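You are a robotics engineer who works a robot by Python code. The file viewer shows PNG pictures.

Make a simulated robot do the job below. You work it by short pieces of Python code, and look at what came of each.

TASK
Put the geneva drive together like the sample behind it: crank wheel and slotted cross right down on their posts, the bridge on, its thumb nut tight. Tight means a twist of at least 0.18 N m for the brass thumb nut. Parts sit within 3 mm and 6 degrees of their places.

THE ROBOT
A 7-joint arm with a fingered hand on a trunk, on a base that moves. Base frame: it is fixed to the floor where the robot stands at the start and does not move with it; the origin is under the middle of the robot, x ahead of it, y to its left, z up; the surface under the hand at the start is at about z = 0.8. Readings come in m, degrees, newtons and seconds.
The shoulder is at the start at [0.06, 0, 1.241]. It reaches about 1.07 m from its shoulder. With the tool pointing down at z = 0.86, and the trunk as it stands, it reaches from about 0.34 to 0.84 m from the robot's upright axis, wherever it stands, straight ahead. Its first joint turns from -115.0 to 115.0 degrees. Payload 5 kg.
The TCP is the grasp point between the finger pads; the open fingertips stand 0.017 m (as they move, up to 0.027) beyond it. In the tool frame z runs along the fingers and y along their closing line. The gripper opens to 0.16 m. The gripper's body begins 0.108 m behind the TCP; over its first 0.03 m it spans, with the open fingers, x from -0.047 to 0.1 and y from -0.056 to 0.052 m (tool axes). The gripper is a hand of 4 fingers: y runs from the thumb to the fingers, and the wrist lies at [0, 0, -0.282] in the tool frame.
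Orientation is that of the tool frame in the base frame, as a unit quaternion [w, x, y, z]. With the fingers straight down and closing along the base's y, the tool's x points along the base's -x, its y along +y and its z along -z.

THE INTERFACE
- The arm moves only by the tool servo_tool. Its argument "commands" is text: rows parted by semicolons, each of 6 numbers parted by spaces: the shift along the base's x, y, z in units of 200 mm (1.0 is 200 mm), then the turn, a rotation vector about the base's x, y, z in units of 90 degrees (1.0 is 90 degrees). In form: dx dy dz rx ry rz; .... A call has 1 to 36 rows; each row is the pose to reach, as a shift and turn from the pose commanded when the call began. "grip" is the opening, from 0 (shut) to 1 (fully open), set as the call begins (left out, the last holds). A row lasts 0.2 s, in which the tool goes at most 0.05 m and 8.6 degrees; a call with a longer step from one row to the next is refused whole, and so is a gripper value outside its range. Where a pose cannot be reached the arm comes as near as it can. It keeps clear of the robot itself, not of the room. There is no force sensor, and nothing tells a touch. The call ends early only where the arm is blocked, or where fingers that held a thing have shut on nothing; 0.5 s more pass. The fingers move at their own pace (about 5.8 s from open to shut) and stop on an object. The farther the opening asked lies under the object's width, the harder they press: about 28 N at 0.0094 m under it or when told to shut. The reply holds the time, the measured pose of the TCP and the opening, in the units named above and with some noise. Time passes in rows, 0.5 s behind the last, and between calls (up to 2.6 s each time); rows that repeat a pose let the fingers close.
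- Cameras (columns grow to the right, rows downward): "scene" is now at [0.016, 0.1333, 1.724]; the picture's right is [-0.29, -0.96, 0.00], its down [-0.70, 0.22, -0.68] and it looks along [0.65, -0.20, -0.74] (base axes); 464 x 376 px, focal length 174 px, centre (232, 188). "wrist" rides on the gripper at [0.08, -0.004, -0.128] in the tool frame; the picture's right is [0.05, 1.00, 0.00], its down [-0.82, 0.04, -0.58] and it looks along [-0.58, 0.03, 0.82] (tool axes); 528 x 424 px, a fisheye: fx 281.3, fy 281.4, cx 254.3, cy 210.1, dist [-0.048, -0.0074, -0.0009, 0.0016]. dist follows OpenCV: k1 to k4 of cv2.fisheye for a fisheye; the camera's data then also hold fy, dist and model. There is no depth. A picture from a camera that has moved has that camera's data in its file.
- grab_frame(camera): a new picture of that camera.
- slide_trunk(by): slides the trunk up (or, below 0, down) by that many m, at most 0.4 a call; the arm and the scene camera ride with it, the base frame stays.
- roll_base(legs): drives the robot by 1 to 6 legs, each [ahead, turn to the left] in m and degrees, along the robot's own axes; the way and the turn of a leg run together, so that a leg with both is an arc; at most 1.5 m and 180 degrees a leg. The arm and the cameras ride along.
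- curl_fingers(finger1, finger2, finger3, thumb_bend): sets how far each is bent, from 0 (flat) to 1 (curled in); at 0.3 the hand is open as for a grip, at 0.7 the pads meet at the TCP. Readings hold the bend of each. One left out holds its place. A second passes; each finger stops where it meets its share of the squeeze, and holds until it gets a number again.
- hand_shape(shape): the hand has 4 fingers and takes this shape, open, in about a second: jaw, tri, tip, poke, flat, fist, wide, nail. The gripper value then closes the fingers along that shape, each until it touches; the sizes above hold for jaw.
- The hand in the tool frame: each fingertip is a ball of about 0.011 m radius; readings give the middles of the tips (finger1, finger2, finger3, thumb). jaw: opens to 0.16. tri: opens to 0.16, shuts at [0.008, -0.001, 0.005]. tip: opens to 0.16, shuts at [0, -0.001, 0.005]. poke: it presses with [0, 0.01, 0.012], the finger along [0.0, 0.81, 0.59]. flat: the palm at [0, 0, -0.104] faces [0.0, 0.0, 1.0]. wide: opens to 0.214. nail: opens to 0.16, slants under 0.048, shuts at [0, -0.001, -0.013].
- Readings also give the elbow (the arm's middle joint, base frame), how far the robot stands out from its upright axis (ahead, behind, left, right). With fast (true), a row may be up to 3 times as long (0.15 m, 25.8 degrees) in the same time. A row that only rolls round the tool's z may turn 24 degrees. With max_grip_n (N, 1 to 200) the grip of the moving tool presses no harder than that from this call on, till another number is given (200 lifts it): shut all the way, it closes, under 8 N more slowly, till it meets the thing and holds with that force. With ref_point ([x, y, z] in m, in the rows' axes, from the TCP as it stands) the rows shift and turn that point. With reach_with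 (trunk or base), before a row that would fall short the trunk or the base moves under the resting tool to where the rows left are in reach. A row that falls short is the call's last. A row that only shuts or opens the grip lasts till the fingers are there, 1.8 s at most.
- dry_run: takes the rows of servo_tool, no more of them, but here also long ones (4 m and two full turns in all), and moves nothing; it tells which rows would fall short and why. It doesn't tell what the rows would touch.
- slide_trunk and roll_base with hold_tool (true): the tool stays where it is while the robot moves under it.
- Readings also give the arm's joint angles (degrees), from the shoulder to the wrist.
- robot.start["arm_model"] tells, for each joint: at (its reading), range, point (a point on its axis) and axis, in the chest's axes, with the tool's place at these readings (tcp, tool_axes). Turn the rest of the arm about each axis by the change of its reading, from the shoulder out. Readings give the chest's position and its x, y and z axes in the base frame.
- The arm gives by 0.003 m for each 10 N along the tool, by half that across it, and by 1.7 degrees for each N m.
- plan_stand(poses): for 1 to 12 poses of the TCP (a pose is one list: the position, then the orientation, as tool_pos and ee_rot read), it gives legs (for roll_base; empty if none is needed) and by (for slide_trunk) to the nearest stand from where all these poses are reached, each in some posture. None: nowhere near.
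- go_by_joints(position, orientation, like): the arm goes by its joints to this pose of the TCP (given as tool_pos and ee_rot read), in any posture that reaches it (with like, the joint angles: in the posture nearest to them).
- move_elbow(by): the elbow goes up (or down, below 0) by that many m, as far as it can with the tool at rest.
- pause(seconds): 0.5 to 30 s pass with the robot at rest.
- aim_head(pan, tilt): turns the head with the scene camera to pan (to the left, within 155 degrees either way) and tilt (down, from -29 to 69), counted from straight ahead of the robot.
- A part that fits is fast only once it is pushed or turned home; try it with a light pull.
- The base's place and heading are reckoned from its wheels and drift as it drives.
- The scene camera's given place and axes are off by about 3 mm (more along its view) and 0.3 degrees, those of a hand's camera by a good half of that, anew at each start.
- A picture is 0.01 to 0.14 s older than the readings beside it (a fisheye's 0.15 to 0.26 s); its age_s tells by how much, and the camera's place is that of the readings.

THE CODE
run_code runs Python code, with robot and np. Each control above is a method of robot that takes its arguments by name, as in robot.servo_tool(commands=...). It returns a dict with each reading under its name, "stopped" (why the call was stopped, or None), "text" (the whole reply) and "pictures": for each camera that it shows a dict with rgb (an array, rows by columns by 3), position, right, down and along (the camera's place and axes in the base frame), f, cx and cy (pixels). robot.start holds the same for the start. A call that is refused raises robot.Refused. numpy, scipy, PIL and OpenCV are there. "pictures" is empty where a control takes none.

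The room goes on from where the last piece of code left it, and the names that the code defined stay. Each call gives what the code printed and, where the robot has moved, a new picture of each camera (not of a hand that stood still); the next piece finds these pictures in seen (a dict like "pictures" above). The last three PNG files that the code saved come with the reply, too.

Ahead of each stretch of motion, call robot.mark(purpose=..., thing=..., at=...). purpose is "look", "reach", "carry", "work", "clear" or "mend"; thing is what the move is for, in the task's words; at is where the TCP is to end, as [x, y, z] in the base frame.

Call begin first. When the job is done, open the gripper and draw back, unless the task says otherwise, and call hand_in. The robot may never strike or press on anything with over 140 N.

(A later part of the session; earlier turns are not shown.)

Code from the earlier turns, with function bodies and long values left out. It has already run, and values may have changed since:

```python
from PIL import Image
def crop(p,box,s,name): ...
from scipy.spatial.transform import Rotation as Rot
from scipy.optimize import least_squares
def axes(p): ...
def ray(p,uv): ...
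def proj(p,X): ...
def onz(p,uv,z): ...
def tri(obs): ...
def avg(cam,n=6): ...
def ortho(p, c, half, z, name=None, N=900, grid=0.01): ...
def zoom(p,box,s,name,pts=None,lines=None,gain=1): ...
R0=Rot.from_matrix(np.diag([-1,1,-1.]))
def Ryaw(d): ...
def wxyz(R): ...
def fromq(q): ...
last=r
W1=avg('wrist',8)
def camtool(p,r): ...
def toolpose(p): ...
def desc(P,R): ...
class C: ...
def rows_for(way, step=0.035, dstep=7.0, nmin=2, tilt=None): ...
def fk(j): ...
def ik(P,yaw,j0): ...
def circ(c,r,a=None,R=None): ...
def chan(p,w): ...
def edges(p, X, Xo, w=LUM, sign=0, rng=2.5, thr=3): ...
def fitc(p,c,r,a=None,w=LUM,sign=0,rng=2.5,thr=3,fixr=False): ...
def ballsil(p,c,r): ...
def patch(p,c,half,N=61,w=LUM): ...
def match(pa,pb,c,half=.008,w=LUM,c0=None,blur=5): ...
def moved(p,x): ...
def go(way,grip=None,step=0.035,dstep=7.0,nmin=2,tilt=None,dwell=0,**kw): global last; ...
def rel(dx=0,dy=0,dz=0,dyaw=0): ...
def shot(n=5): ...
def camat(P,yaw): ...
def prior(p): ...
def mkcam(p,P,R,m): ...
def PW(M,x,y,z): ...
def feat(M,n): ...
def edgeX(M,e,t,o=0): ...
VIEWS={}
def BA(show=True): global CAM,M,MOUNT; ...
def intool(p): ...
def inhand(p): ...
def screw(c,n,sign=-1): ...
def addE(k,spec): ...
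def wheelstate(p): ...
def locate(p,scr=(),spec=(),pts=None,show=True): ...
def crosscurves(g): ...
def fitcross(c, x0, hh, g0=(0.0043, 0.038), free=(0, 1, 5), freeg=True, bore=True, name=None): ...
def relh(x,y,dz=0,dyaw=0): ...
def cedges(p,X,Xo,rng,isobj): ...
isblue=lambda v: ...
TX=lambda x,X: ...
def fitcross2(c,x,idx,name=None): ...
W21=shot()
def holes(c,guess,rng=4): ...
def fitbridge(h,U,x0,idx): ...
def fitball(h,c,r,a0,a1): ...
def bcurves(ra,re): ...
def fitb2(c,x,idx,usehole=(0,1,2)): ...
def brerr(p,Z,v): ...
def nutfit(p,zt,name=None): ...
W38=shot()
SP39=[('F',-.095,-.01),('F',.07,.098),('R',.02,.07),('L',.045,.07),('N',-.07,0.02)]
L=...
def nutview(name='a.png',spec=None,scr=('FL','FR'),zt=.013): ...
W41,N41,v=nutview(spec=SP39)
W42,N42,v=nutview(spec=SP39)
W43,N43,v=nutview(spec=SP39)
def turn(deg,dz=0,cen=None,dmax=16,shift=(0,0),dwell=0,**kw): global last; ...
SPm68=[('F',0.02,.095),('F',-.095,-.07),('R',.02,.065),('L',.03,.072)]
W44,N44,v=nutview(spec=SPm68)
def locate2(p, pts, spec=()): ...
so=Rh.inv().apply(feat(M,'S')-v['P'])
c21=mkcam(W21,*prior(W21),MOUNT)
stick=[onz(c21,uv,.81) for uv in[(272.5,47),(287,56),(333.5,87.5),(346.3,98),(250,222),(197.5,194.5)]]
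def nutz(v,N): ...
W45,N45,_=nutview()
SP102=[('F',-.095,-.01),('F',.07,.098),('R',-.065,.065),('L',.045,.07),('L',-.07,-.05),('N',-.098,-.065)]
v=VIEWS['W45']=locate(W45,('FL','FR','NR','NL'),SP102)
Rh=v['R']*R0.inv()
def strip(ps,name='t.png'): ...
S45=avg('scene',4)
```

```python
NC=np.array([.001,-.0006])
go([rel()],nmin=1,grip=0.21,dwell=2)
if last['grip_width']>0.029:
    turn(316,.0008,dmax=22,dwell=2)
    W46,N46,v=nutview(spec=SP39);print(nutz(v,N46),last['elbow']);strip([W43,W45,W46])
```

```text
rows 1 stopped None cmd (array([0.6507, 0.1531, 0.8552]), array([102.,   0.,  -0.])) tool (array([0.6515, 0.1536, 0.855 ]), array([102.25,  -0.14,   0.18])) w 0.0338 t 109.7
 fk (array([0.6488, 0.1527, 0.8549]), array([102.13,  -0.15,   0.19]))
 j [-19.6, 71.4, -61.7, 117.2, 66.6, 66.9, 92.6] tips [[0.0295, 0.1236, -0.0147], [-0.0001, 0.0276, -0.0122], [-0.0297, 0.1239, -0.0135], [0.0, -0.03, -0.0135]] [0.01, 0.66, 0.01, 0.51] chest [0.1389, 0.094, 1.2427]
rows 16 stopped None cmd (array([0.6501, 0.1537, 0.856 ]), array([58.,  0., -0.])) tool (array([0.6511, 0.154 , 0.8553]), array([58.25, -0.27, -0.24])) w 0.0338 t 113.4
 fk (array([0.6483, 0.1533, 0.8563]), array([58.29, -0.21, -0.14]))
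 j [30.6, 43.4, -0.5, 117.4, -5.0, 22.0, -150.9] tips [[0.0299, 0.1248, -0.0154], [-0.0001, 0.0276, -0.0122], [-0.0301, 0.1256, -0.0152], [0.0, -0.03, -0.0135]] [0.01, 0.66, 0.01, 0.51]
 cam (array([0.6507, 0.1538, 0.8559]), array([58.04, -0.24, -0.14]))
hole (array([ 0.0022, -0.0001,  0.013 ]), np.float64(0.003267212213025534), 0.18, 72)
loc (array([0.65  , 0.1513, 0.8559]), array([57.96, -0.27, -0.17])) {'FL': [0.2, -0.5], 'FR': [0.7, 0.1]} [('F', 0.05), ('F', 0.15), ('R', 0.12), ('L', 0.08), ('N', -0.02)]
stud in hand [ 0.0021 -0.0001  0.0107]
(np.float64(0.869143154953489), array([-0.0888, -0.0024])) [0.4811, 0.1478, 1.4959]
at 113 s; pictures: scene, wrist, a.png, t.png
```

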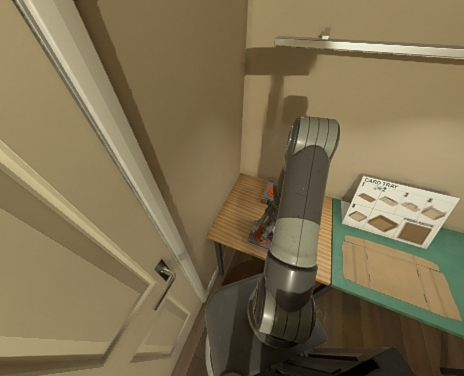

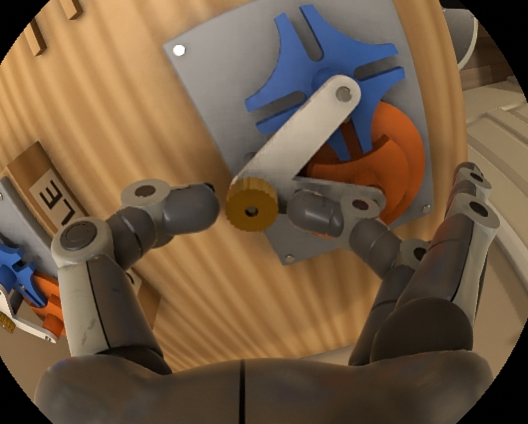

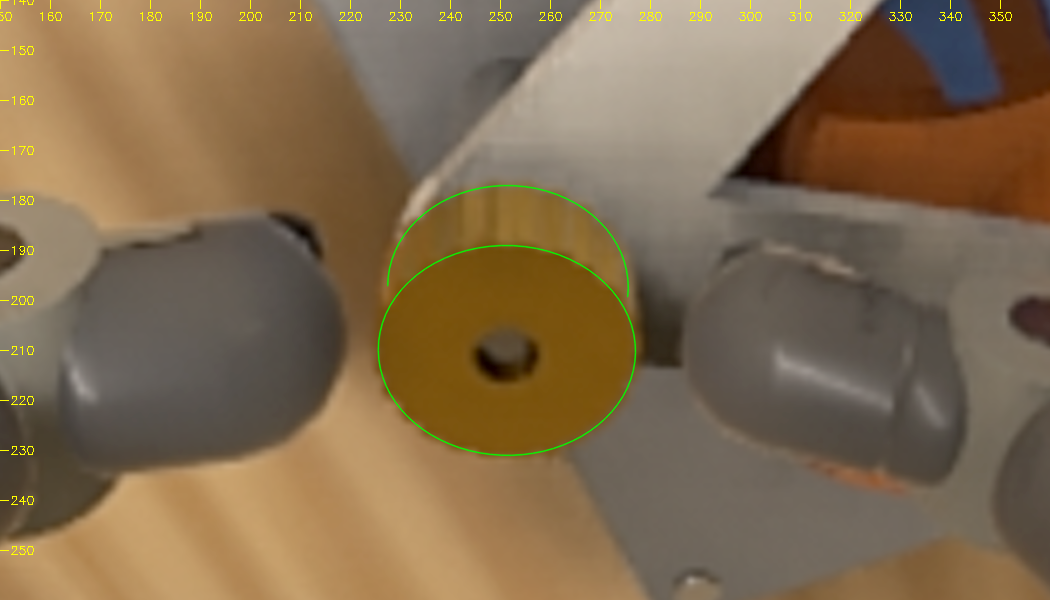

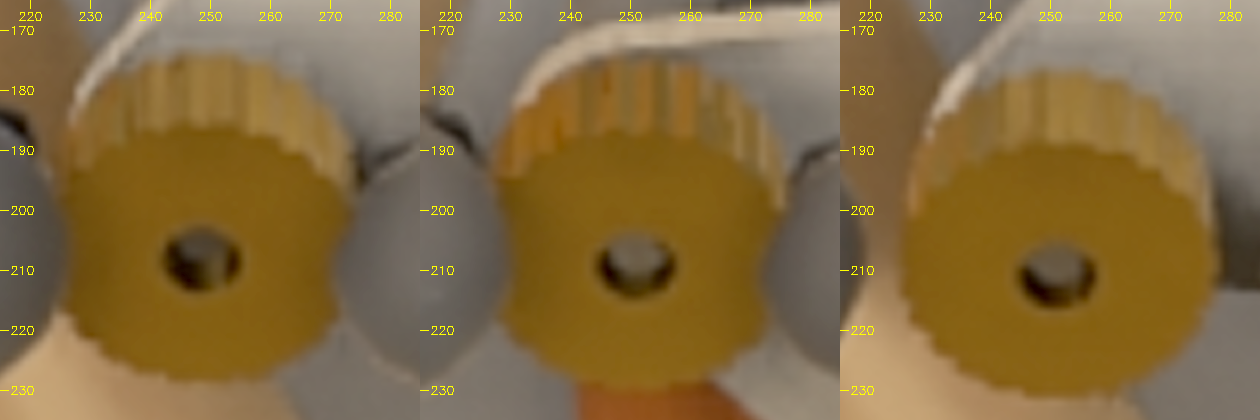

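```python
def stroke(N,deg=-270,F=12,z=.8555):
    global NC
    NC=np.array([.0009,-.0004])
    go([relh(N[0]-NC[0],N[1]-NC[1],z-C.p[2])],nmin=1,grip=0.0,max_grip_n=F,dwell=4)
    pa=avg('wrist',4)
    turn(deg,-.0003,dmax=20,dwell=1);print('elbow',last['elbow'])
    pb=avg('wrist',4);return pa,pb
def back(deg=270):
    go([rel()],nmin=1,grip=0.21,dwell=2)
    assert last['grip_width']>0.029
    turn(deg,.0005,dmax=23,dwell=2)
pa,pb=stroke(N46)
strip([W46,pa,pb])
```

```text
rows 1 stopped None cmd (array([0.6505, 0.1549, 0.8555]), array([58.,  0., -0.])) tool (array([0.6494, 0.1558, 0.8547]), array([57.9 , -0.21, -0.15])) w 0.0229 t 114.9
 fk (array([0.6491, 0.1542, 0.8558]), array([57.88, -0.3 , -0.14]))
 j [30.4, 43.5, -0.6, 117.3, -4.8, 21.9, -150.5] tips [[0.0302, 0.1117, -0.0043], [-0.0001, 0.0201, -0.0129], [-0.0307, 0.1126, -0.0042], [-0.0002, -0.0249, -0.0146]] [0.13, 0.71, 0.13, 0.54] chest [0.1386, 0.0935, 1.2415]
rows 15 stopped None cmd (array([0.6519, 0.1547, 0.8552]), array([148.,   0.,  -0.])) tool (array([0.6511, 0.1539, 0.8553]), array([147.48,  -0.14,   0.08])) w 0.0203 t 118.3
 fk (array([0.6512, 0.1523, 0.8572]), array([147.58,  -0.07,   0.1 ]))
 j [-15.7, 65.4, -56.4, 116.8, 63.5, 59.0, 51.3] tips [[0.0306, 0.0933, 0.0039], [-0.0004, 0.0197, -0.0119], [-0.0307, 0.0939, 0.0037], [0.001, -0.0244, -0.0148]] [0.27, 0.71, 0.27, 0.55]
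elbow [0.4446, 0.3831, 1.3816]
at 118 s; pictures: scene, wrist, t.png
```

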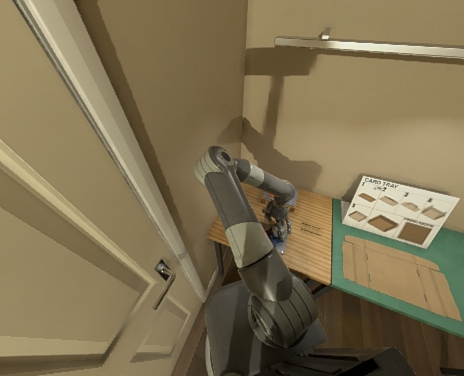

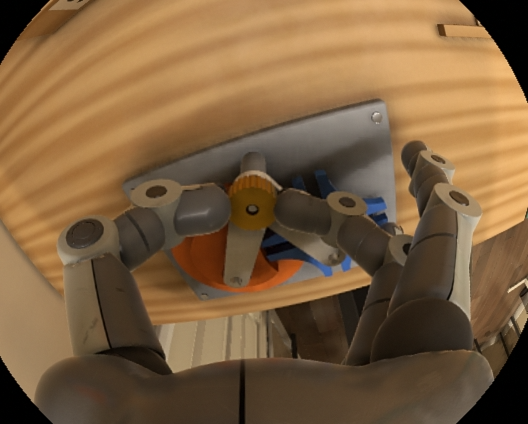

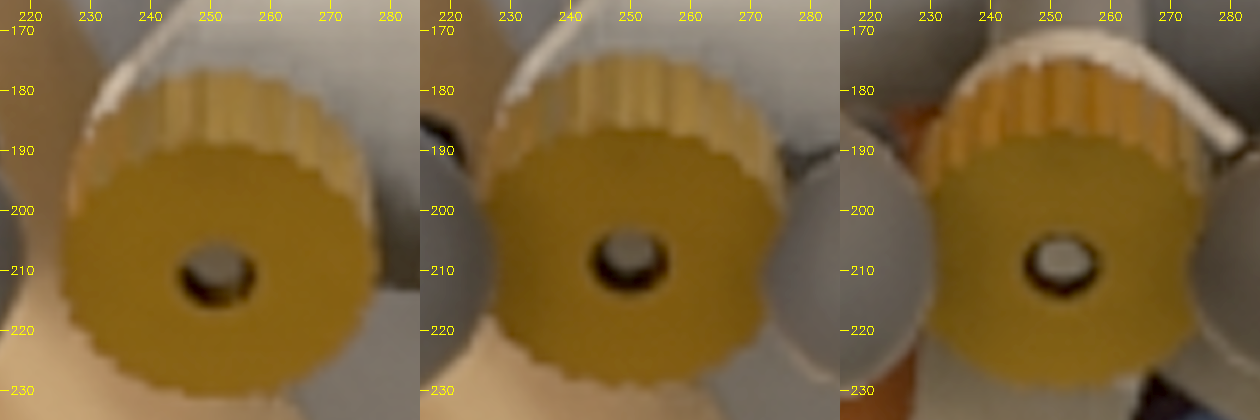

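```python
back()
W47,N47,v=nutview(spec=SP39,zt=.012);print(nutz(v,N47));strip([W43,W46,W47])
```

```text
rows 1 stopped None cmd (array([0.6519, 0.1547, 0.8552]), array([148.,   0.,  -0.])) tool (array([0.6523, 0.1546, 0.8546]), array([147.95,  -0.03,   0.11])) w 0.0345 t 119.9
 fk (array([0.6508, 0.1534, 0.8566]), array([147.97,  -0.03,   0.07]))
 j [-15.8, 65.4, -56.3, 116.8, 63.5, 58.9, 51.1] tips [[0.0298, 0.1243, -0.0141], [0.0005, 0.0278, -0.0115], [-0.0296, 0.1242, -0.0141], [0.0003, -0.0303, -0.0137]] [0.02, 0.66, 0.02, 0.51] chest [0.1386, 0.0928, 1.2407]
rows 13 stopped None cmd (array([0.6505, 0.1549, 0.8557]), array([58.,  0., -0.])) tool (array([0.6504, 0.1553, 0.855 ]), array([58.57, -0.31, -0.09])) w 0.0345 t 123.0
 fk (array([0.6501, 0.1546, 0.8574]), array([58.51, -0.41, -0.1 ]))
 j [30.2, 43.3, -0.8, 117.3, -4.3, 22.0, -151.6] tips [[0.0302, 0.1242, -0.015], [0.0005, 0.0278, -0.0115], [-0.0297, 0.1241, -0.0149], [0.0003, -0.0303, -0.0137]] [0.02, 0.66, 0.02, 0.51]
 cam (array([0.6513, 0.1545, 0.8557]), array([58.44, -0.42, -0.19]))
hole (array([ 0.0001, -0.0008,  0.012 ]), np.float64(0.003341705623866702), 0.19, 72)
loc (array([0.6504, 0.1531, 0.8564]), array([58.12, -0.35, -0.13])) {'FL': [0.2, -0.7], 'FR': [0.7, 0.1]} [('F', 0.08), ('F', 0.15), ('R', 0.1), ('L', 0.07), ('N', 0.02)]
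stud in hand [ 0.0003 -0.0008  0.0102]
(np.float64(0.8680655319920297), array([0.0056, 0.0002]))
at 123 s; pictures: scene, wrist, a.png, t.png
```

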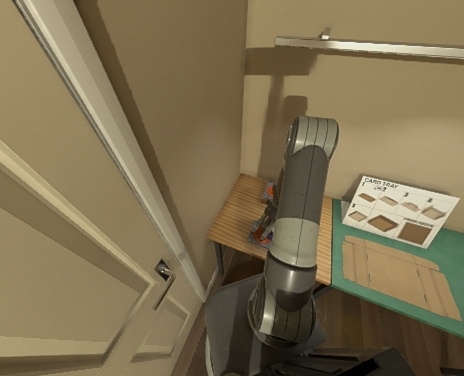

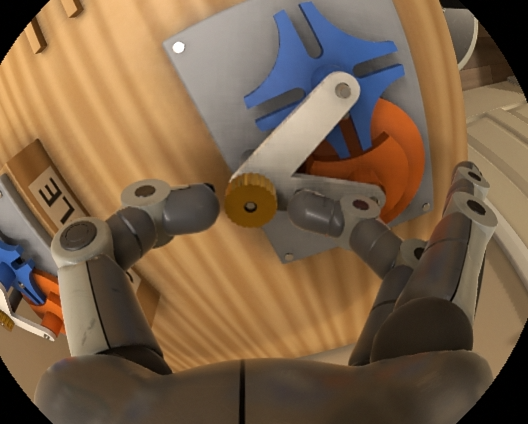

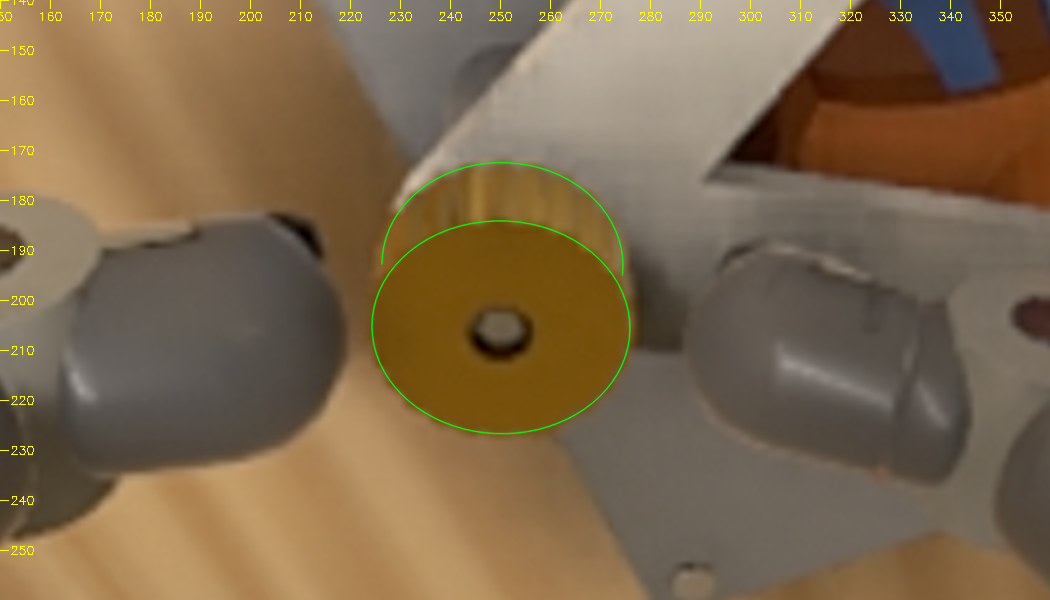

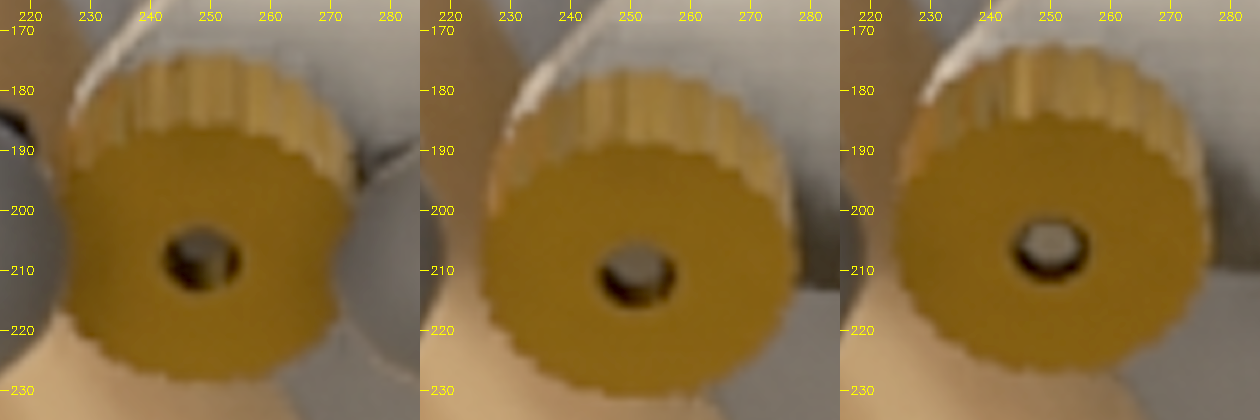

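```python
pa,pb=stroke(N47*[0.5,0.5,1]+[.00045,-.0002,0],z=.8552)
back()
W48,N48,v=nutview(spec=SP39,zt=.011);print(nutz(v,N48));strip([pa,pb,W48])
```

```text
rows 1 stopped None cmd (array([0.6504, 0.1545, 0.8552]), array([58.,  0., -0.])) tool (array([0.6502, 0.1548, 0.8546]), array([58.05, -0.37, -0.19])) w 0.0211 t 125.3
 fk (array([0.6494, 0.1546, 0.8571]), array([58.1 , -0.4 , -0.11]))
 j [30.1, 43.3, -0.9, 117.4, -4.1, 21.9, -151.3] tips [[0.03, 0.0982, 0.0043], [0.0001, 0.0197, -0.0119], [-0.0302, 0.0963, 0.0049], [0.0004, -0.0254, -0.0153]] [0.24, 0.71, 0.26, 0.54] chest [0.1386, 0.0927, 1.241]
rows 15 stopped None cmd (array([0.6518, 0.1542, 0.8549]), array([148.,   0.,  -0.])) tool (array([0.6521, 0.1535, 0.8546]), array([147.73,  -0.17,   0.19])) w 0.0206 t 128.9
 fk (array([0.6502, 0.1531, 0.8553]), array([147.73,  -0.19,   0.17]))
 j [-15.6, 65.3, -56.0, 117.0, 64.0, 58.5, 51.0] tips [[0.0297, 0.0963, 0.0036], [-0.0002, 0.0194, -0.0116], [-0.03, 0.0938, 0.0052], [0.0004, -0.0235, -0.0142]] [0.26, 0.71, 0.27, 0.55]
elbow [0.4439, 0.3845, 1.3844]
rows 1 stopped None cmd (array([0.6518, 0.1542, 0.8549]), array([148.,   0.,  -0.])) tool (array([0.6513, 0.153 , 0.8536]), array([148.2 ,  -0.06,   0.22])) w 0.0341 t 130.4
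 fk (array([0.6505, 0.1531, 0.8554]), array([148.23,  -0.12,   0.11]))
 j [-15.6, 65.3, -56.0, 116.9, 63.8, 58.5, 50.7] tips [[0.0298, 0.124, -0.0141], [0.0005, 0.0271, -0.0124], [-0.0307, 0.124, -0.0139], [-0.0011, -0.029, -0.0143]] [0.03, 0.66, 0.01, 0.52] chest [0.1386, 0.0933, 1.2416]
rows 13 stopped None cmd (array([0.6504, 0.1545, 0.8554]), array([58.,  0., -0.])) tool (array([0.6495, 0.1544, 0.8562]), array([58.57,  0.06,  0.1 ])) w 0.0341 t 133.5
 fk (array([0.6498, 0.1549, 0.8575]), array([58.6 , -0.01,  0.04]))
 j [30.0, 43.4, -1.1, 117.0, -3.4, 22.7, -152.9] tips [[0.0298, 0.1238, -0.0156], [0.0005, 0.0271, -0.0124], [-0.03, 0.1248, -0.015], [-0.0011, -0.029, -0.0143]] [0.02, 0.66, 0.01, 0.52]
 cam (array([0.6513, 0.1545, 0.8579]), array([58.42, -0.02,  0.02]))
hole (array([ 0.0001, -0.0008,  0.011 ]), np.float64(0.0033226812023772648), 0.16, 72)
loc (array([0.6506, 0.1534, 0.856 ]), array([58.03,  0.02, -0.01])) {'FL': [0.2, -0.6], 'FR': [0.7, 0.1]} [('F', 0.07), ('F', 0.16), ('R', 0.08), ('L', 0.01), ('N', 0.0)]
stud in hand [-0.0001 -0.0007  0.0106]
(np.float64(0.8672493818701436), array([0.1058, 0.0024]))
at 134 s; pictures: scene, wrist, a.png, t.png
```

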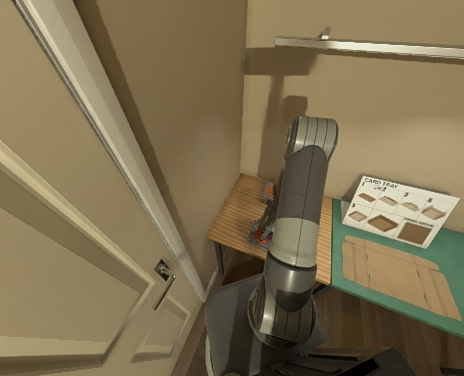

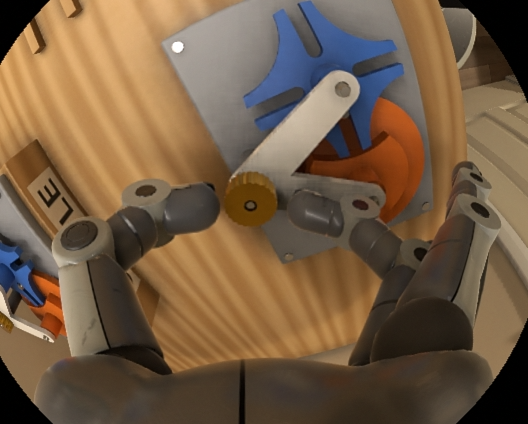

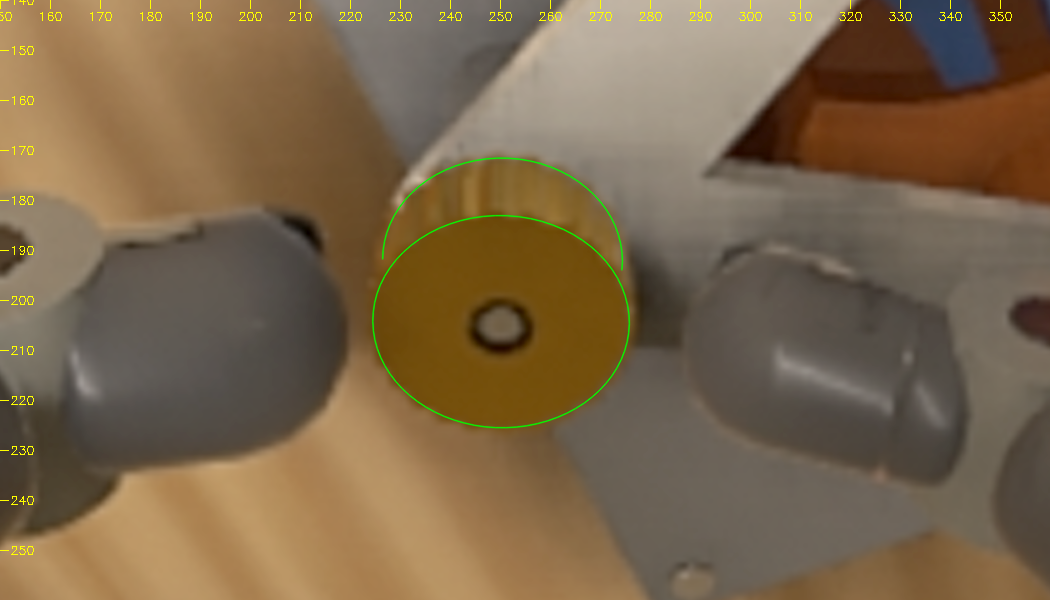

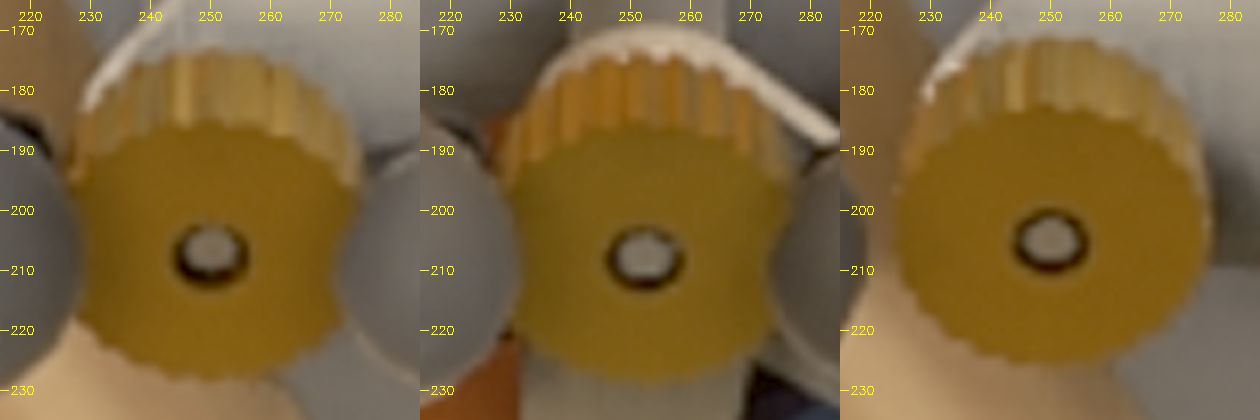

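```python
def knurl(p,zt=.012):
    h=inhand(p);N=fitc(h,[0.0003,0,zt],.0033,sign=1,rng=3)[0]
    a=np.arange(-55,55.1,1.)
    u,n,ok=edges(h,circ(N,.013,a),circ(N,.014,a),w=(.2,.4,.4),sign=0,rng=2,thr=1)
    X=np.array([onz(h,q,zt) for q in u])-N;r=np.hypot(X[:,0],X[:,1])[ok];a=np.radians(a[ok]);out=[]
    for k in(20,24,28,30,32,36):
        A=np.c_[np.cos(k*a),np.sin(k*a),a*0+1,a,a*a];c_=np.linalg.lstsq(A,r,rcond=None)[0];out.append((k,round(np.hypot(*c_[:2])*1000,3),round(np.degrees(np.arctan2(c_[1],c_[0]))/k,1)))
    return N,max(out,key=lambda t:t[1])
for p in(W38,W43,W44,W46,W47,pa,pb,W48):print(knurl(p))
NC=np.array([.0007,-.0004])
go([relh(-.0004,-.0001,.8543-C.p[2])],nmin=1,grip=0.0,max_grip_n=20,dwell=4)
W49=shot();print(knurl(W49))
turn(-126,0,dmax=14,dwell=2)
W50=shot();print(knurl(W50))
zoom(W49,(150,140,360,260),5,'a.png',gain=1.3);zoom(W50,(150,140,360,260),5,'b.png',gain=1.3)
```

```text
(array([ 0.0013, -0.001 ,  0.012 ]), (24, np.float64(0.208), np.float64(-6.6)))
(array([ 0.0013, -0.0015,  0.012 ]), (24, np.float64(0.148), np.float64(-6.2)))
(array([ 0.0021, -0.0006,  0.012 ]), (24, np.float64(0.302), np.float64(-4.4)))
(array([ 0.0029, -0.    ,  0.012 ]), (24, np.float64(0.245), np.float64(-6.5)))
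(array([ 0.0001, -0.0008,  0.012 ]), (24, np.float64(0.125), np.float64(2.9)))
(array([ 0.0008, -0.0007,  0.012 ]), (24, np.float64(0.229), np.float64(2.8)))
(array([0.001 , 0.0004, 0.012 ]), (28, np.float64(0.262), np.float64(-4.3)))
(array([-0.0006, -0.0008,  0.012 ]), (24, np.float64(0.207), np.float64(3.3)))
rows 1 stopped None cmd (array([0.6503, 0.1541, 0.8543]), array([58.,  0., -0.])) tool (array([0.6516, 0.1537, 0.8523]), array([58.15,  0.  , -0.  ])) w 0.0211 t 135.0
 fk (array([0.6488, 0.1532, 0.8551]), array([58.14,  0.11,  0.  ]))
 j [30.1, 43.7, -1.2, 117.0, -3.2, 22.5, -152.7] tips [[0.0309, 0.1123, -0.0055], [-0.0002, 0.0189, -0.0132], [-0.0301, 0.112, -0.0046], [0.0002, -0.0249, -0.0148]] [0.13, 0.71, 0.13, 0.55] chest [0.1375, 0.0939, 1.2407]
 cam (array([0.6503, 0.1541, 0.8558]), array([58.07,  0.01, -0.03]))
(array([ 0.002 , -0.0004,  0.012 ]), (24, np.float64(0.276), np.float64(5.0)))
rows 10 stopped None cmd (array([0.6511, 0.1553, 0.8543]), array([-68.,   0.,  -0.])) tool (array([0.652 , 0.1546, 0.8536]), array([-68.4,   0. ,  -0. ])) w 0.0201 t 137.5
 fk (array([0.651 , 0.1535, 0.8549]), array([-68.43,  -0.02,   0.14]))
 j [6.5, 48.4, -28.4, 116.7, 42.1, 32.1, -68.4] tips [[0.0305, 0.097, 0.0036], [0.0005, 0.0195, -0.0126], [-0.0301, 0.099, 0.0034], [0.0003, -0.023, -0.0148]] [0.25, 0.71, 0.24, 0.55]
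 cam (array([0.6523, 0.156 , 0.8546]), array([-68.5 ,   0.02,   0.12]))
(array([0.0021, 0.    , 0.012 ]), (24, np.float64(0.264), np.float64(6.6)))
at 138 s; pictures: scene, wrist, a.png, b.png
```

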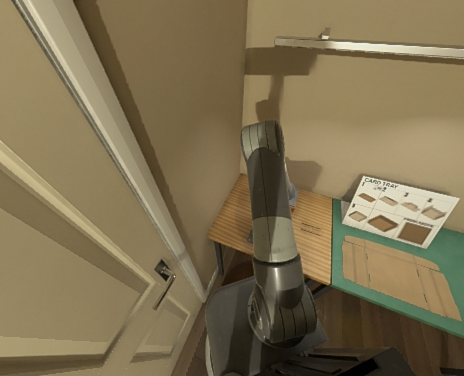

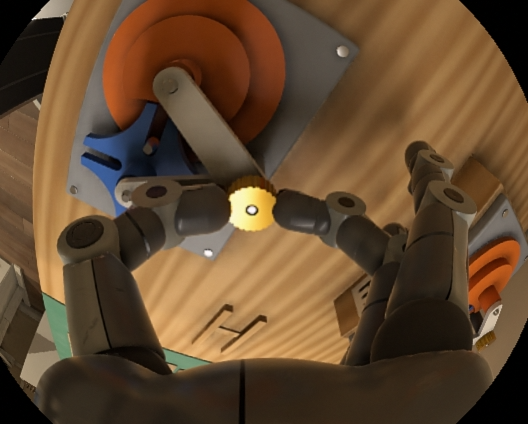

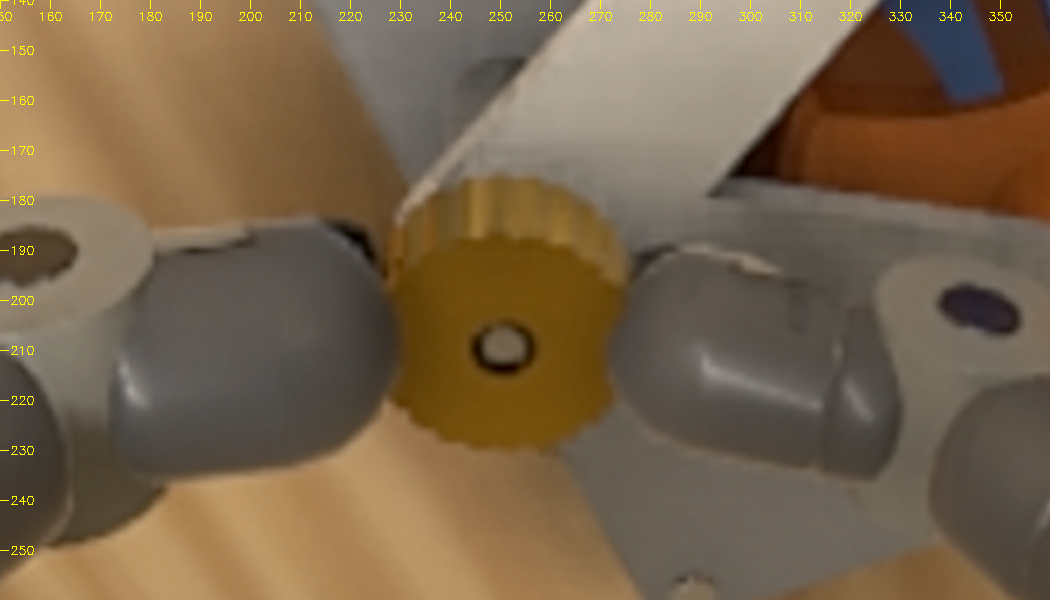

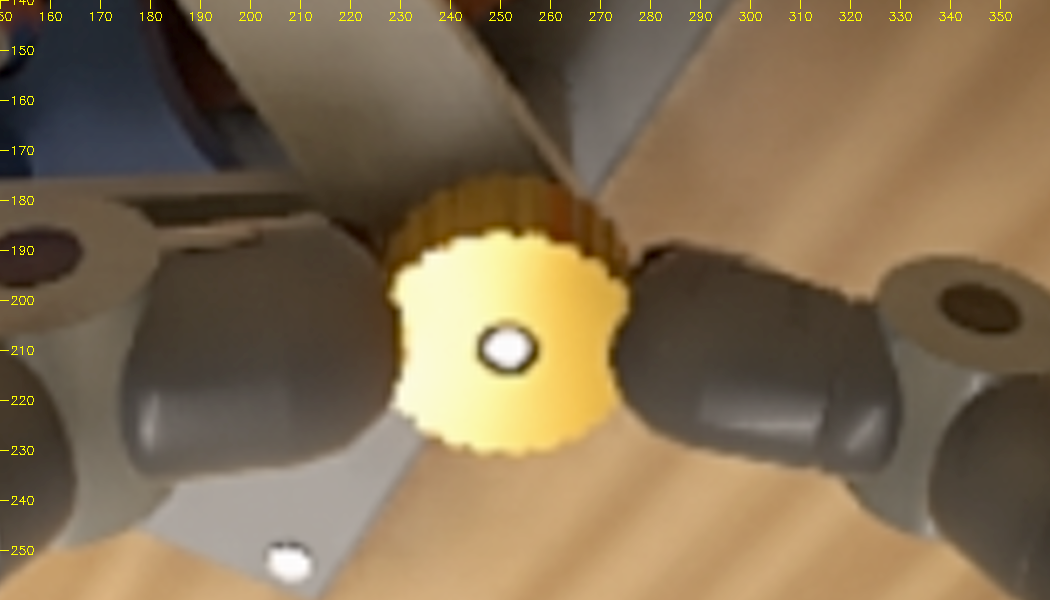

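```python
NC=np.array([.0014,-.0002])
turn(-142.5,0,dmax=14,dwell=2)
W51=shot();print(knurl(W51),last['elbow'])
zoom(W51,(150,140,360,260),5,'a.png',gain=1.3);zoom(pb,(150,140,360,260),5,'b.png',gain=1.3)
```

```text
rows 12 stopped None cmd (array([0.6526, 0.153 , 0.8543]), array([149.5,   0. ,  -0. ])) tool (array([0.6501, 0.1527, 0.8533]), array([149.26,  -0.17,   0.19])) w 0.0198 t 140.4
 fk (array([0.6506, 0.1522, 0.8553]), array([149.37,  -0.25,   0.13]))
 j [-15.3, 65.0, -55.7, 117.0, 63.9, 58.0, 49.5] tips [[0.0305, 0.097, 0.0036], [0.0005, 0.0195, -0.0126], [-0.0301, 0.099, 0.0034], [0.0003, -0.023, -0.0148]] [0.25, 0.71, 0.24, 0.55]
 cam (array([0.6528, 0.1537, 0.8543]), array([149.28,  -0.3 ,   0.22]))
(array([0.0021, 0.0003, 0.012 ]), (30, np.float64(0.225), np.float64(-4.9))) [0.4442, 0.3815, 1.3824]
at 140 s; pictures: scene, wrist, a.png, b.png
```

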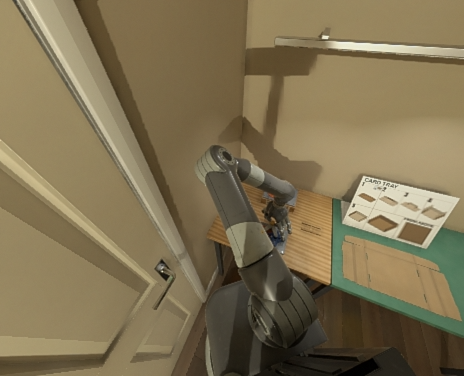

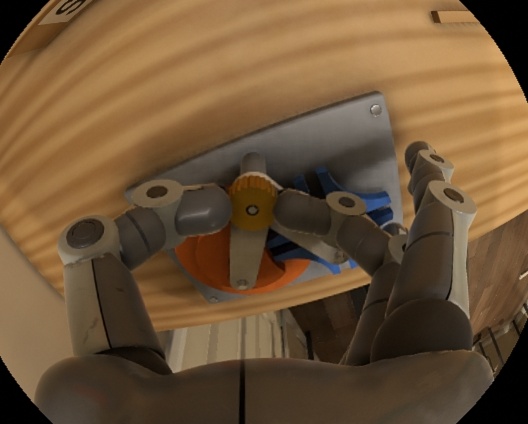

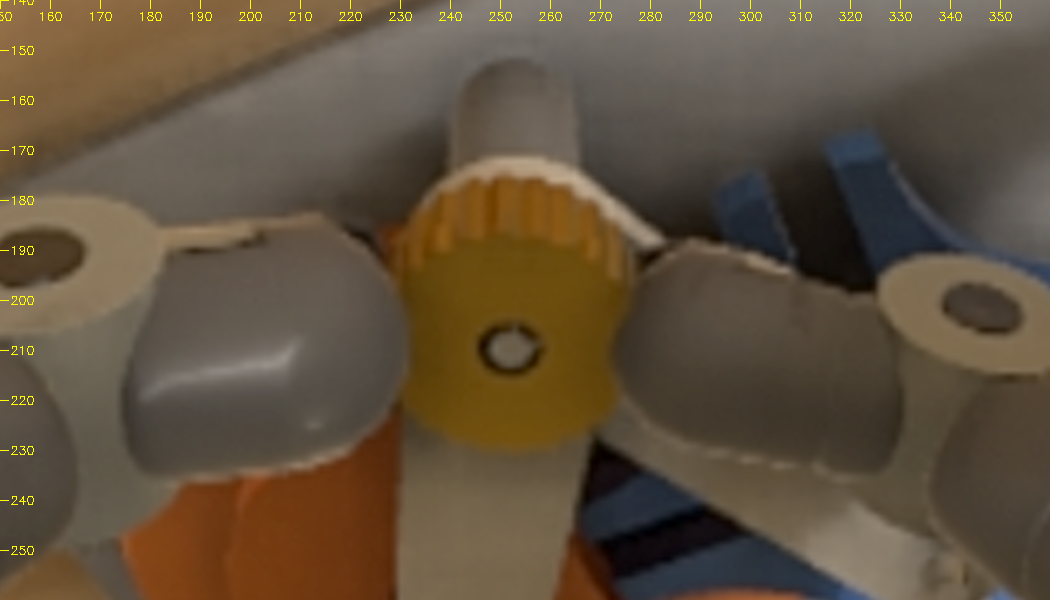

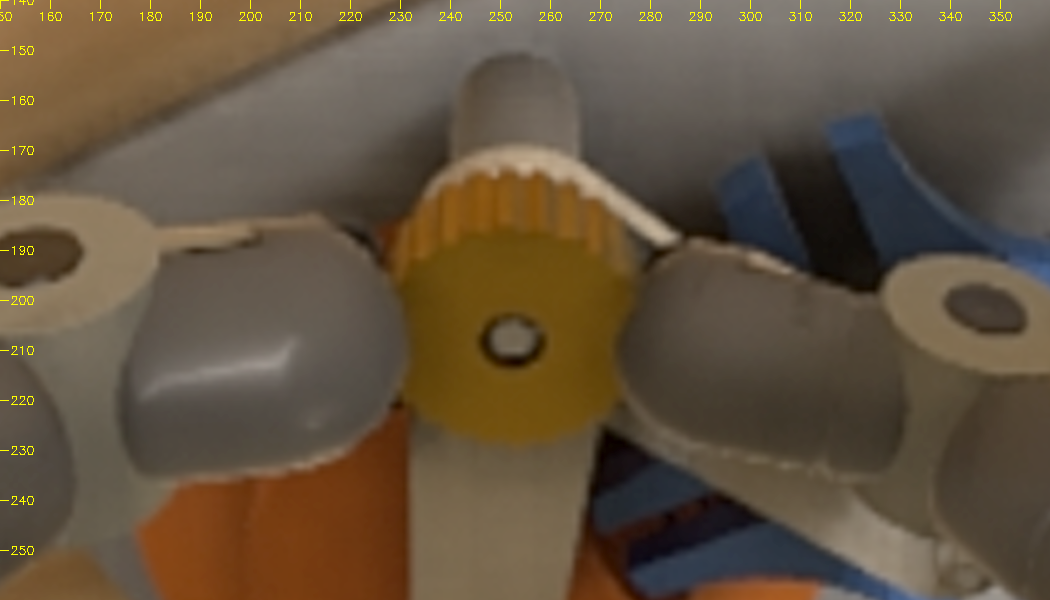

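```python
back(268.5)
W52,N52,v=nutview(spec=SP39,zt=.011);print(nutz(v,N52),knurl(W52));strip([W47,W48,W52])
```

```text
rows 1 stopped None cmd (array([0.6526, 0.153 , 0.8543]), array([149.5,   0. ,  -0. ])) tool (array([0.6517, 0.1526, 0.8543]), array([149.84,  -0.14,   0.08])) w 0.0336 t 142.3
 fk (array([0.6512, 0.1519, 0.8556]), array([149.82,  -0.12,   0.13]))
 j [-15.1, 64.9, -55.6, 116.8, 63.5, 58.0, 49.3] tips [[0.0298, 0.1222, -0.0122], [0.0005, 0.0261, -0.0109], [-0.03, 0.1245, -0.0152], [-0.0005, -0.0298, -0.0149]] [0.03, 0.66, 0.01, 0.52] chest [0.1375, 0.0939, 1.2406]
rows 13 stopped None cmd (array([0.6505, 0.1528, 0.8548]), array([58.,  0., -0.])) tool (array([0.6495, 0.1539, 0.8546]), array([58.15,  0.04, -0.16])) w 0.0334 t 145.4
 fk (array([0.6501, 0.1522, 0.8546]), array([58.28, -0.08, -0.25]))
 j [29.9, 43.8, -1.4, 116.9, -3.5, 22.3, -152.4] tips [[0.0298, 0.1222, -0.0122], [0.0005, 0.0261, -0.0109], [-0.03, 0.1245, -0.0152], [-0.0005, -0.0298, -0.0149]] [0.03, 0.66, 0.01, 0.52]
 cam (array([0.6503, 0.1541, 0.8541]), array([58.25,  0.01, -0.25]))
hole (array([0.0029, 0.0005, 0.011 ]), np.float64(0.0033186801039111575), 0.3, 71)
loc (array([0.6507, 0.1512, 0.8544]), array([57.93,  0.04, -0.27])) {'FL': [0.3, -0.5], 'FR': [0.6, 0.1]} [('F', 0.08), ('F', 0.2), ('R', 0.08), ('L', -0.01), ('N', 0.03)]
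stud in hand [0.0017 0.0005 0.0123]
(np.float64(0.8670892621941599), array([0.0691, 0.001 ])) (array([0.0022, 0.0005, 0.012 ]), (24, np.float64(0.199), np.float64(7.2)))
at 145 s; pictures: scene, wrist, a.png, t.png
```

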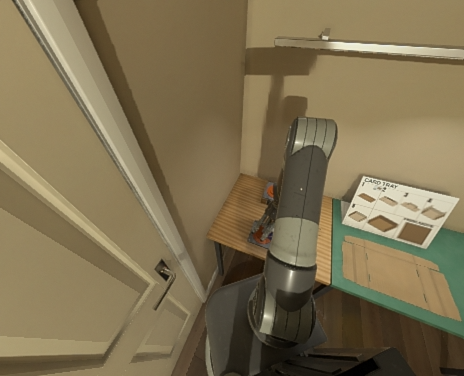

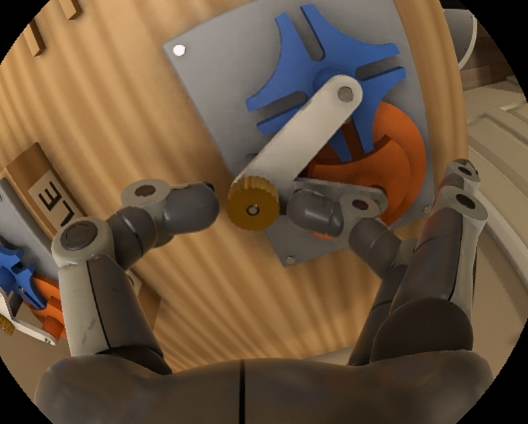

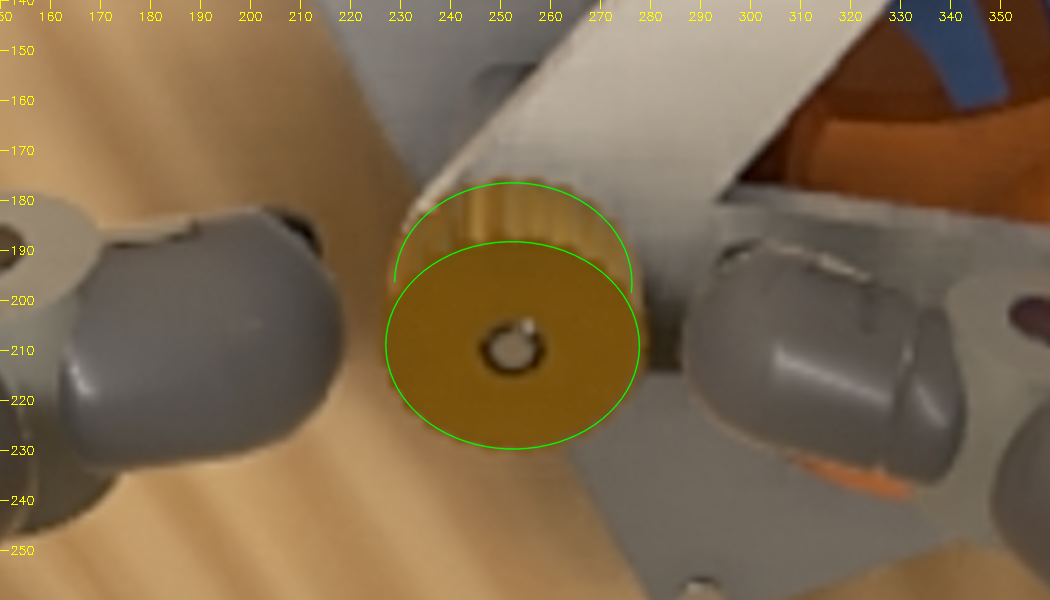

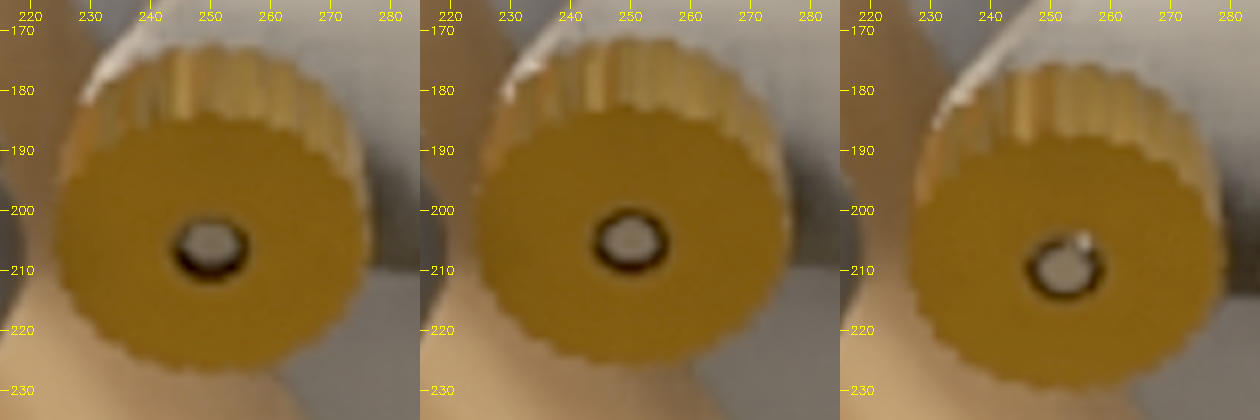

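```python
def nutdepth(p,zt):
    h=inhand(p);N=fitc(h,[0.0008,0,zt],.0033,sign=1,rng=4)[0]
    st=fitc(h,N,.0023,w=(0,0,1),sign=-1,rng=2,thr=3);st2=fitc(h,st[0],.0023,sign=-1,rng=1.2,thr=3)
    far=fitc(h,N,.013,a=np.arange(-45,30,1.),w=(0,.3,.7),sign=1,rng=2,thr=1,fixr=True)
    near=fitc(h,N,.013,a=np.arange(135,225,1.),sign=1,rng=2,thr=1,fixr=True)
    print('stud above top (mm) by far/near rim:',[round((s_[0][0]-q[0][0])*1000/.69,2) for s_ in(st,st2) for q in(far,near)])
    return (far[0]+near[0])/2
for p,zt in((W46,.013),(W47,.012),(W48,.011),(W49,.0125),(W52,.012)):
    N=nutdepth(p,zt);print('   ',nutz(locate(p,('FL','FR'),SP39,show=False),N))
```

```text
stud above top (mm) by far/near rim: [np.float64(-2.45), np.float64(-1.48), np.float64(-2.23), np.float64(-1.26)]
    (np.float64(0.8692334929236544), array([0.002 , 0.0001]))
stud above top (mm) by far/near rim: [np.float64(-1.65), np.float64(-0.71), np.float64(-1.59), np.float64(-0.64)]
    (np.float64(0.868419683403866), array([-0.2024, -0.0071]))
stud above top (mm) by far/near rim: [np.float64(-0.84), np.float64(0.13), np.float64(-0.78), np.float64(0.18)]
    (np.float64(0.8672795235249536), array([0.497 , 0.0114]))
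stud above top (mm) by far/near rim: [np.float64(-1.01), np.float64(0.21), np.float64(-0.94), np.float64(0.28)]
    (np.float64(0.8676304823920926), array([0.0153, 0.0003]))
stud above top (mm) by far/near rim: [np.float64(-0.18), np.float64(0.88), np.float64(-0.16), np.float64(0.9)]
    (np.float64(0.8667445252350304), array([0.4378, 0.0062]))
at 145 s; pictures: none, as the robot has not moved
```

```python
NC=np.array([.0008,-.0002])
go([relh(.0008,.0005,.8543-C.p[2])],nmin=1,grip=0.0,max_grip_n=20,dwell=4)
W53=shot();print(knurl(W53))
turn(-127.5,0,dmax=12,dwell=2)
W54=shot();print(knurl(W54))
zoom(W53,(150,140,360,260),5,'a.png',gain=1.3);zoom(W54,(150,140,360,260),5,'b.png',gain=1.3)
```

```text
rows 1 stopped None cmd (array([0.6505, 0.1538, 0.8543]), array([58.,  0., -0.])) tool (array([0.6498, 0.1546, 0.8532]), array([58.  , -0.01, -0.26])) w 0.0196 t 146.9
 fk (array([0.6494, 0.153 , 0.8543]), array([57.97, -0.07, -0.26]))
 j [29.7, 43.8, -1.5, 117.0, -3.3, 22.2, -152.1] tips [[0.0296, 0.1099, -0.0032], [0.0, 0.0197, -0.0125], [-0.0296, 0.1115, -0.0045], [0.0003, -0.0231, -0.015]] [0.13, 0.71, 0.13, 0.54] chest [0.138, 0.093, 1.2422]
 cam (array([0.6504, 0.1542, 0.8545]), array([57.86, -0.05, -0.2 ]))
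(array([ 0.0022, -0.0006,  0.012 ]), (24, np.float64(0.206), np.float64(-7.0)))
rows 12 stopped None cmd (array([0.651 , 0.1552, 0.8543]), array([-69.5,   0. ,  -0. ])) tool (array([0.6517, 0.1543, 0.8534]), array([-69.54,   0.13,  -0.19])) w 0.0188 t 149.8
 fk (array([0.6518, 0.1534, 0.8564]), array([-69.56,  -0.03,  -0.25]))
 j [6.4, 48.2, -28.3, 116.6, 40.9, 31.9, -65.9] tips [[0.0304, 0.0953, 0.0047], [0.0, 0.0197, -0.0125], [-0.0295, 0.0944, 0.0037], [-0.0001, -0.0242, -0.0141]] [0.26, 0.71, 0.27, 0.55]
 cam (array([0.6531, 0.1542, 0.8554]), array([-69.66,   0.15,  -0.36]))
(array([ 0.0015, -0.0005,  0.012 ]), (24, np.float64(0.227), np.float64(-5.8)))
at 150 s; pictures: scene, wrist, a.png, b.png
```

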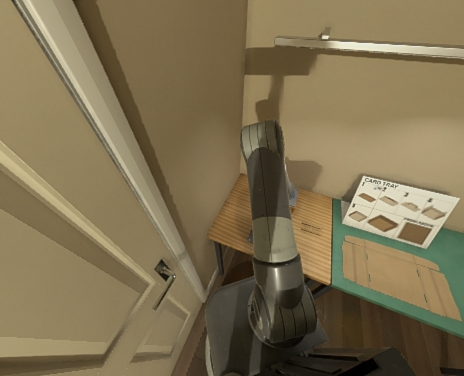

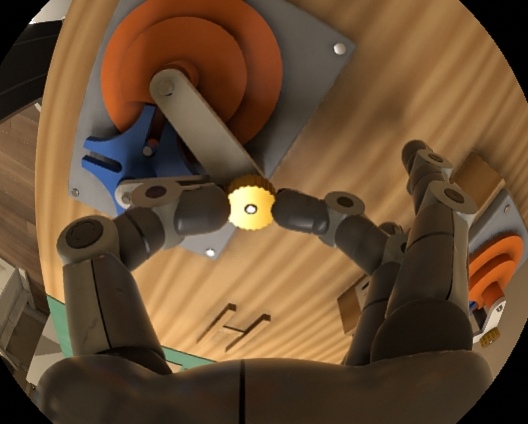

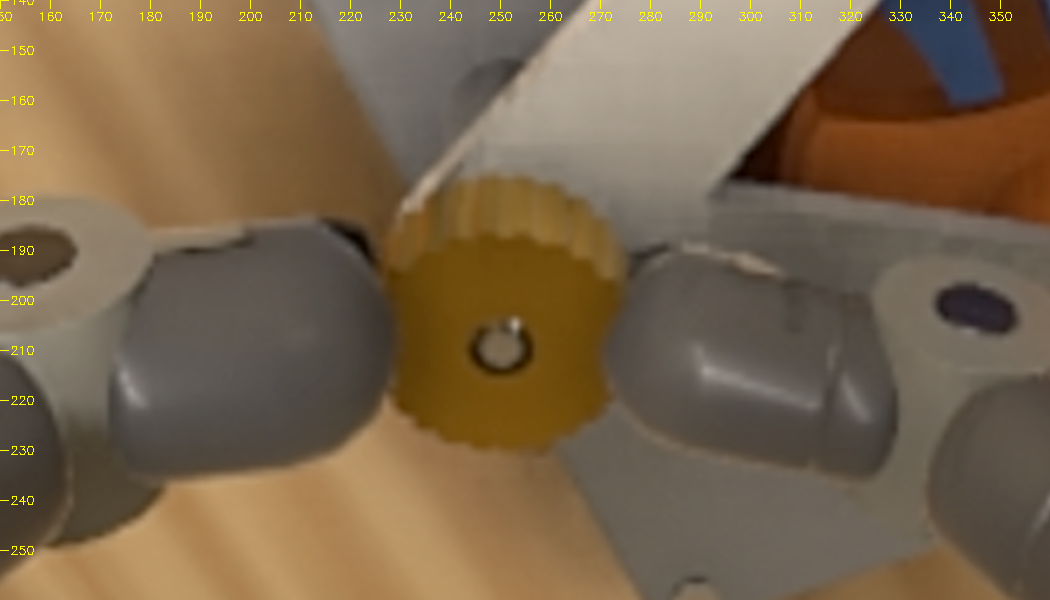

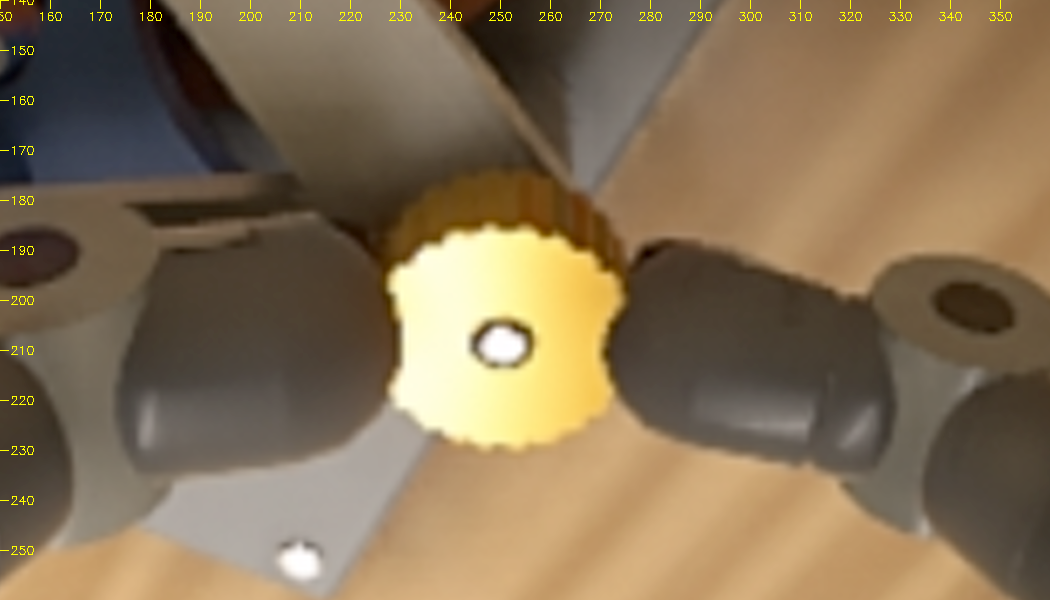

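```python
NC=np.array([.0011,-.0003])
turn(-142.5,0,dmax=12,dwell=2)
W55=shot();print(knurl(W55),last['elbow'])
zoom(W55,(150,140,360,260),5,'a.png',gain=1.3);strip([pb,W51,W55])
```

```text
rows 13 stopped None cmd (array([0.6519, 0.1532, 0.8543]), array([148.,   0.,  -0.])) tool (array([0.6516, 0.1514, 0.854 ]), array([147.59,  -0.21,   0.3 ])) w 0.0187 t 152.9
 fk (array([0.6508, 0.1524, 0.8554]), array([147.5 ,  -0.28,   0.38]))
 j [-15.1, 64.9, -55.6, 117.0, 64.0, 58.1, 51.1] tips [[0.0304, 0.0953, 0.0047], [0.0, 0.0197, -0.0125], [-0.0295, 0.0944, 0.0037], [-0.0001, -0.0242, -0.0141]] [0.26, 0.71, 0.27, 0.55]
 cam (array([0.6501, 0.1534, 0.8533]), array([147.51,  -0.15,   0.31]))
(array([ 0.0018, -0.0002,  0.012 ]), (24, np.float64(0.285), np.float64(1.9))) [0.4496, 0.3799, 1.3825]
at 153 s; pictures: scene, wrist, a.png, t.png
```

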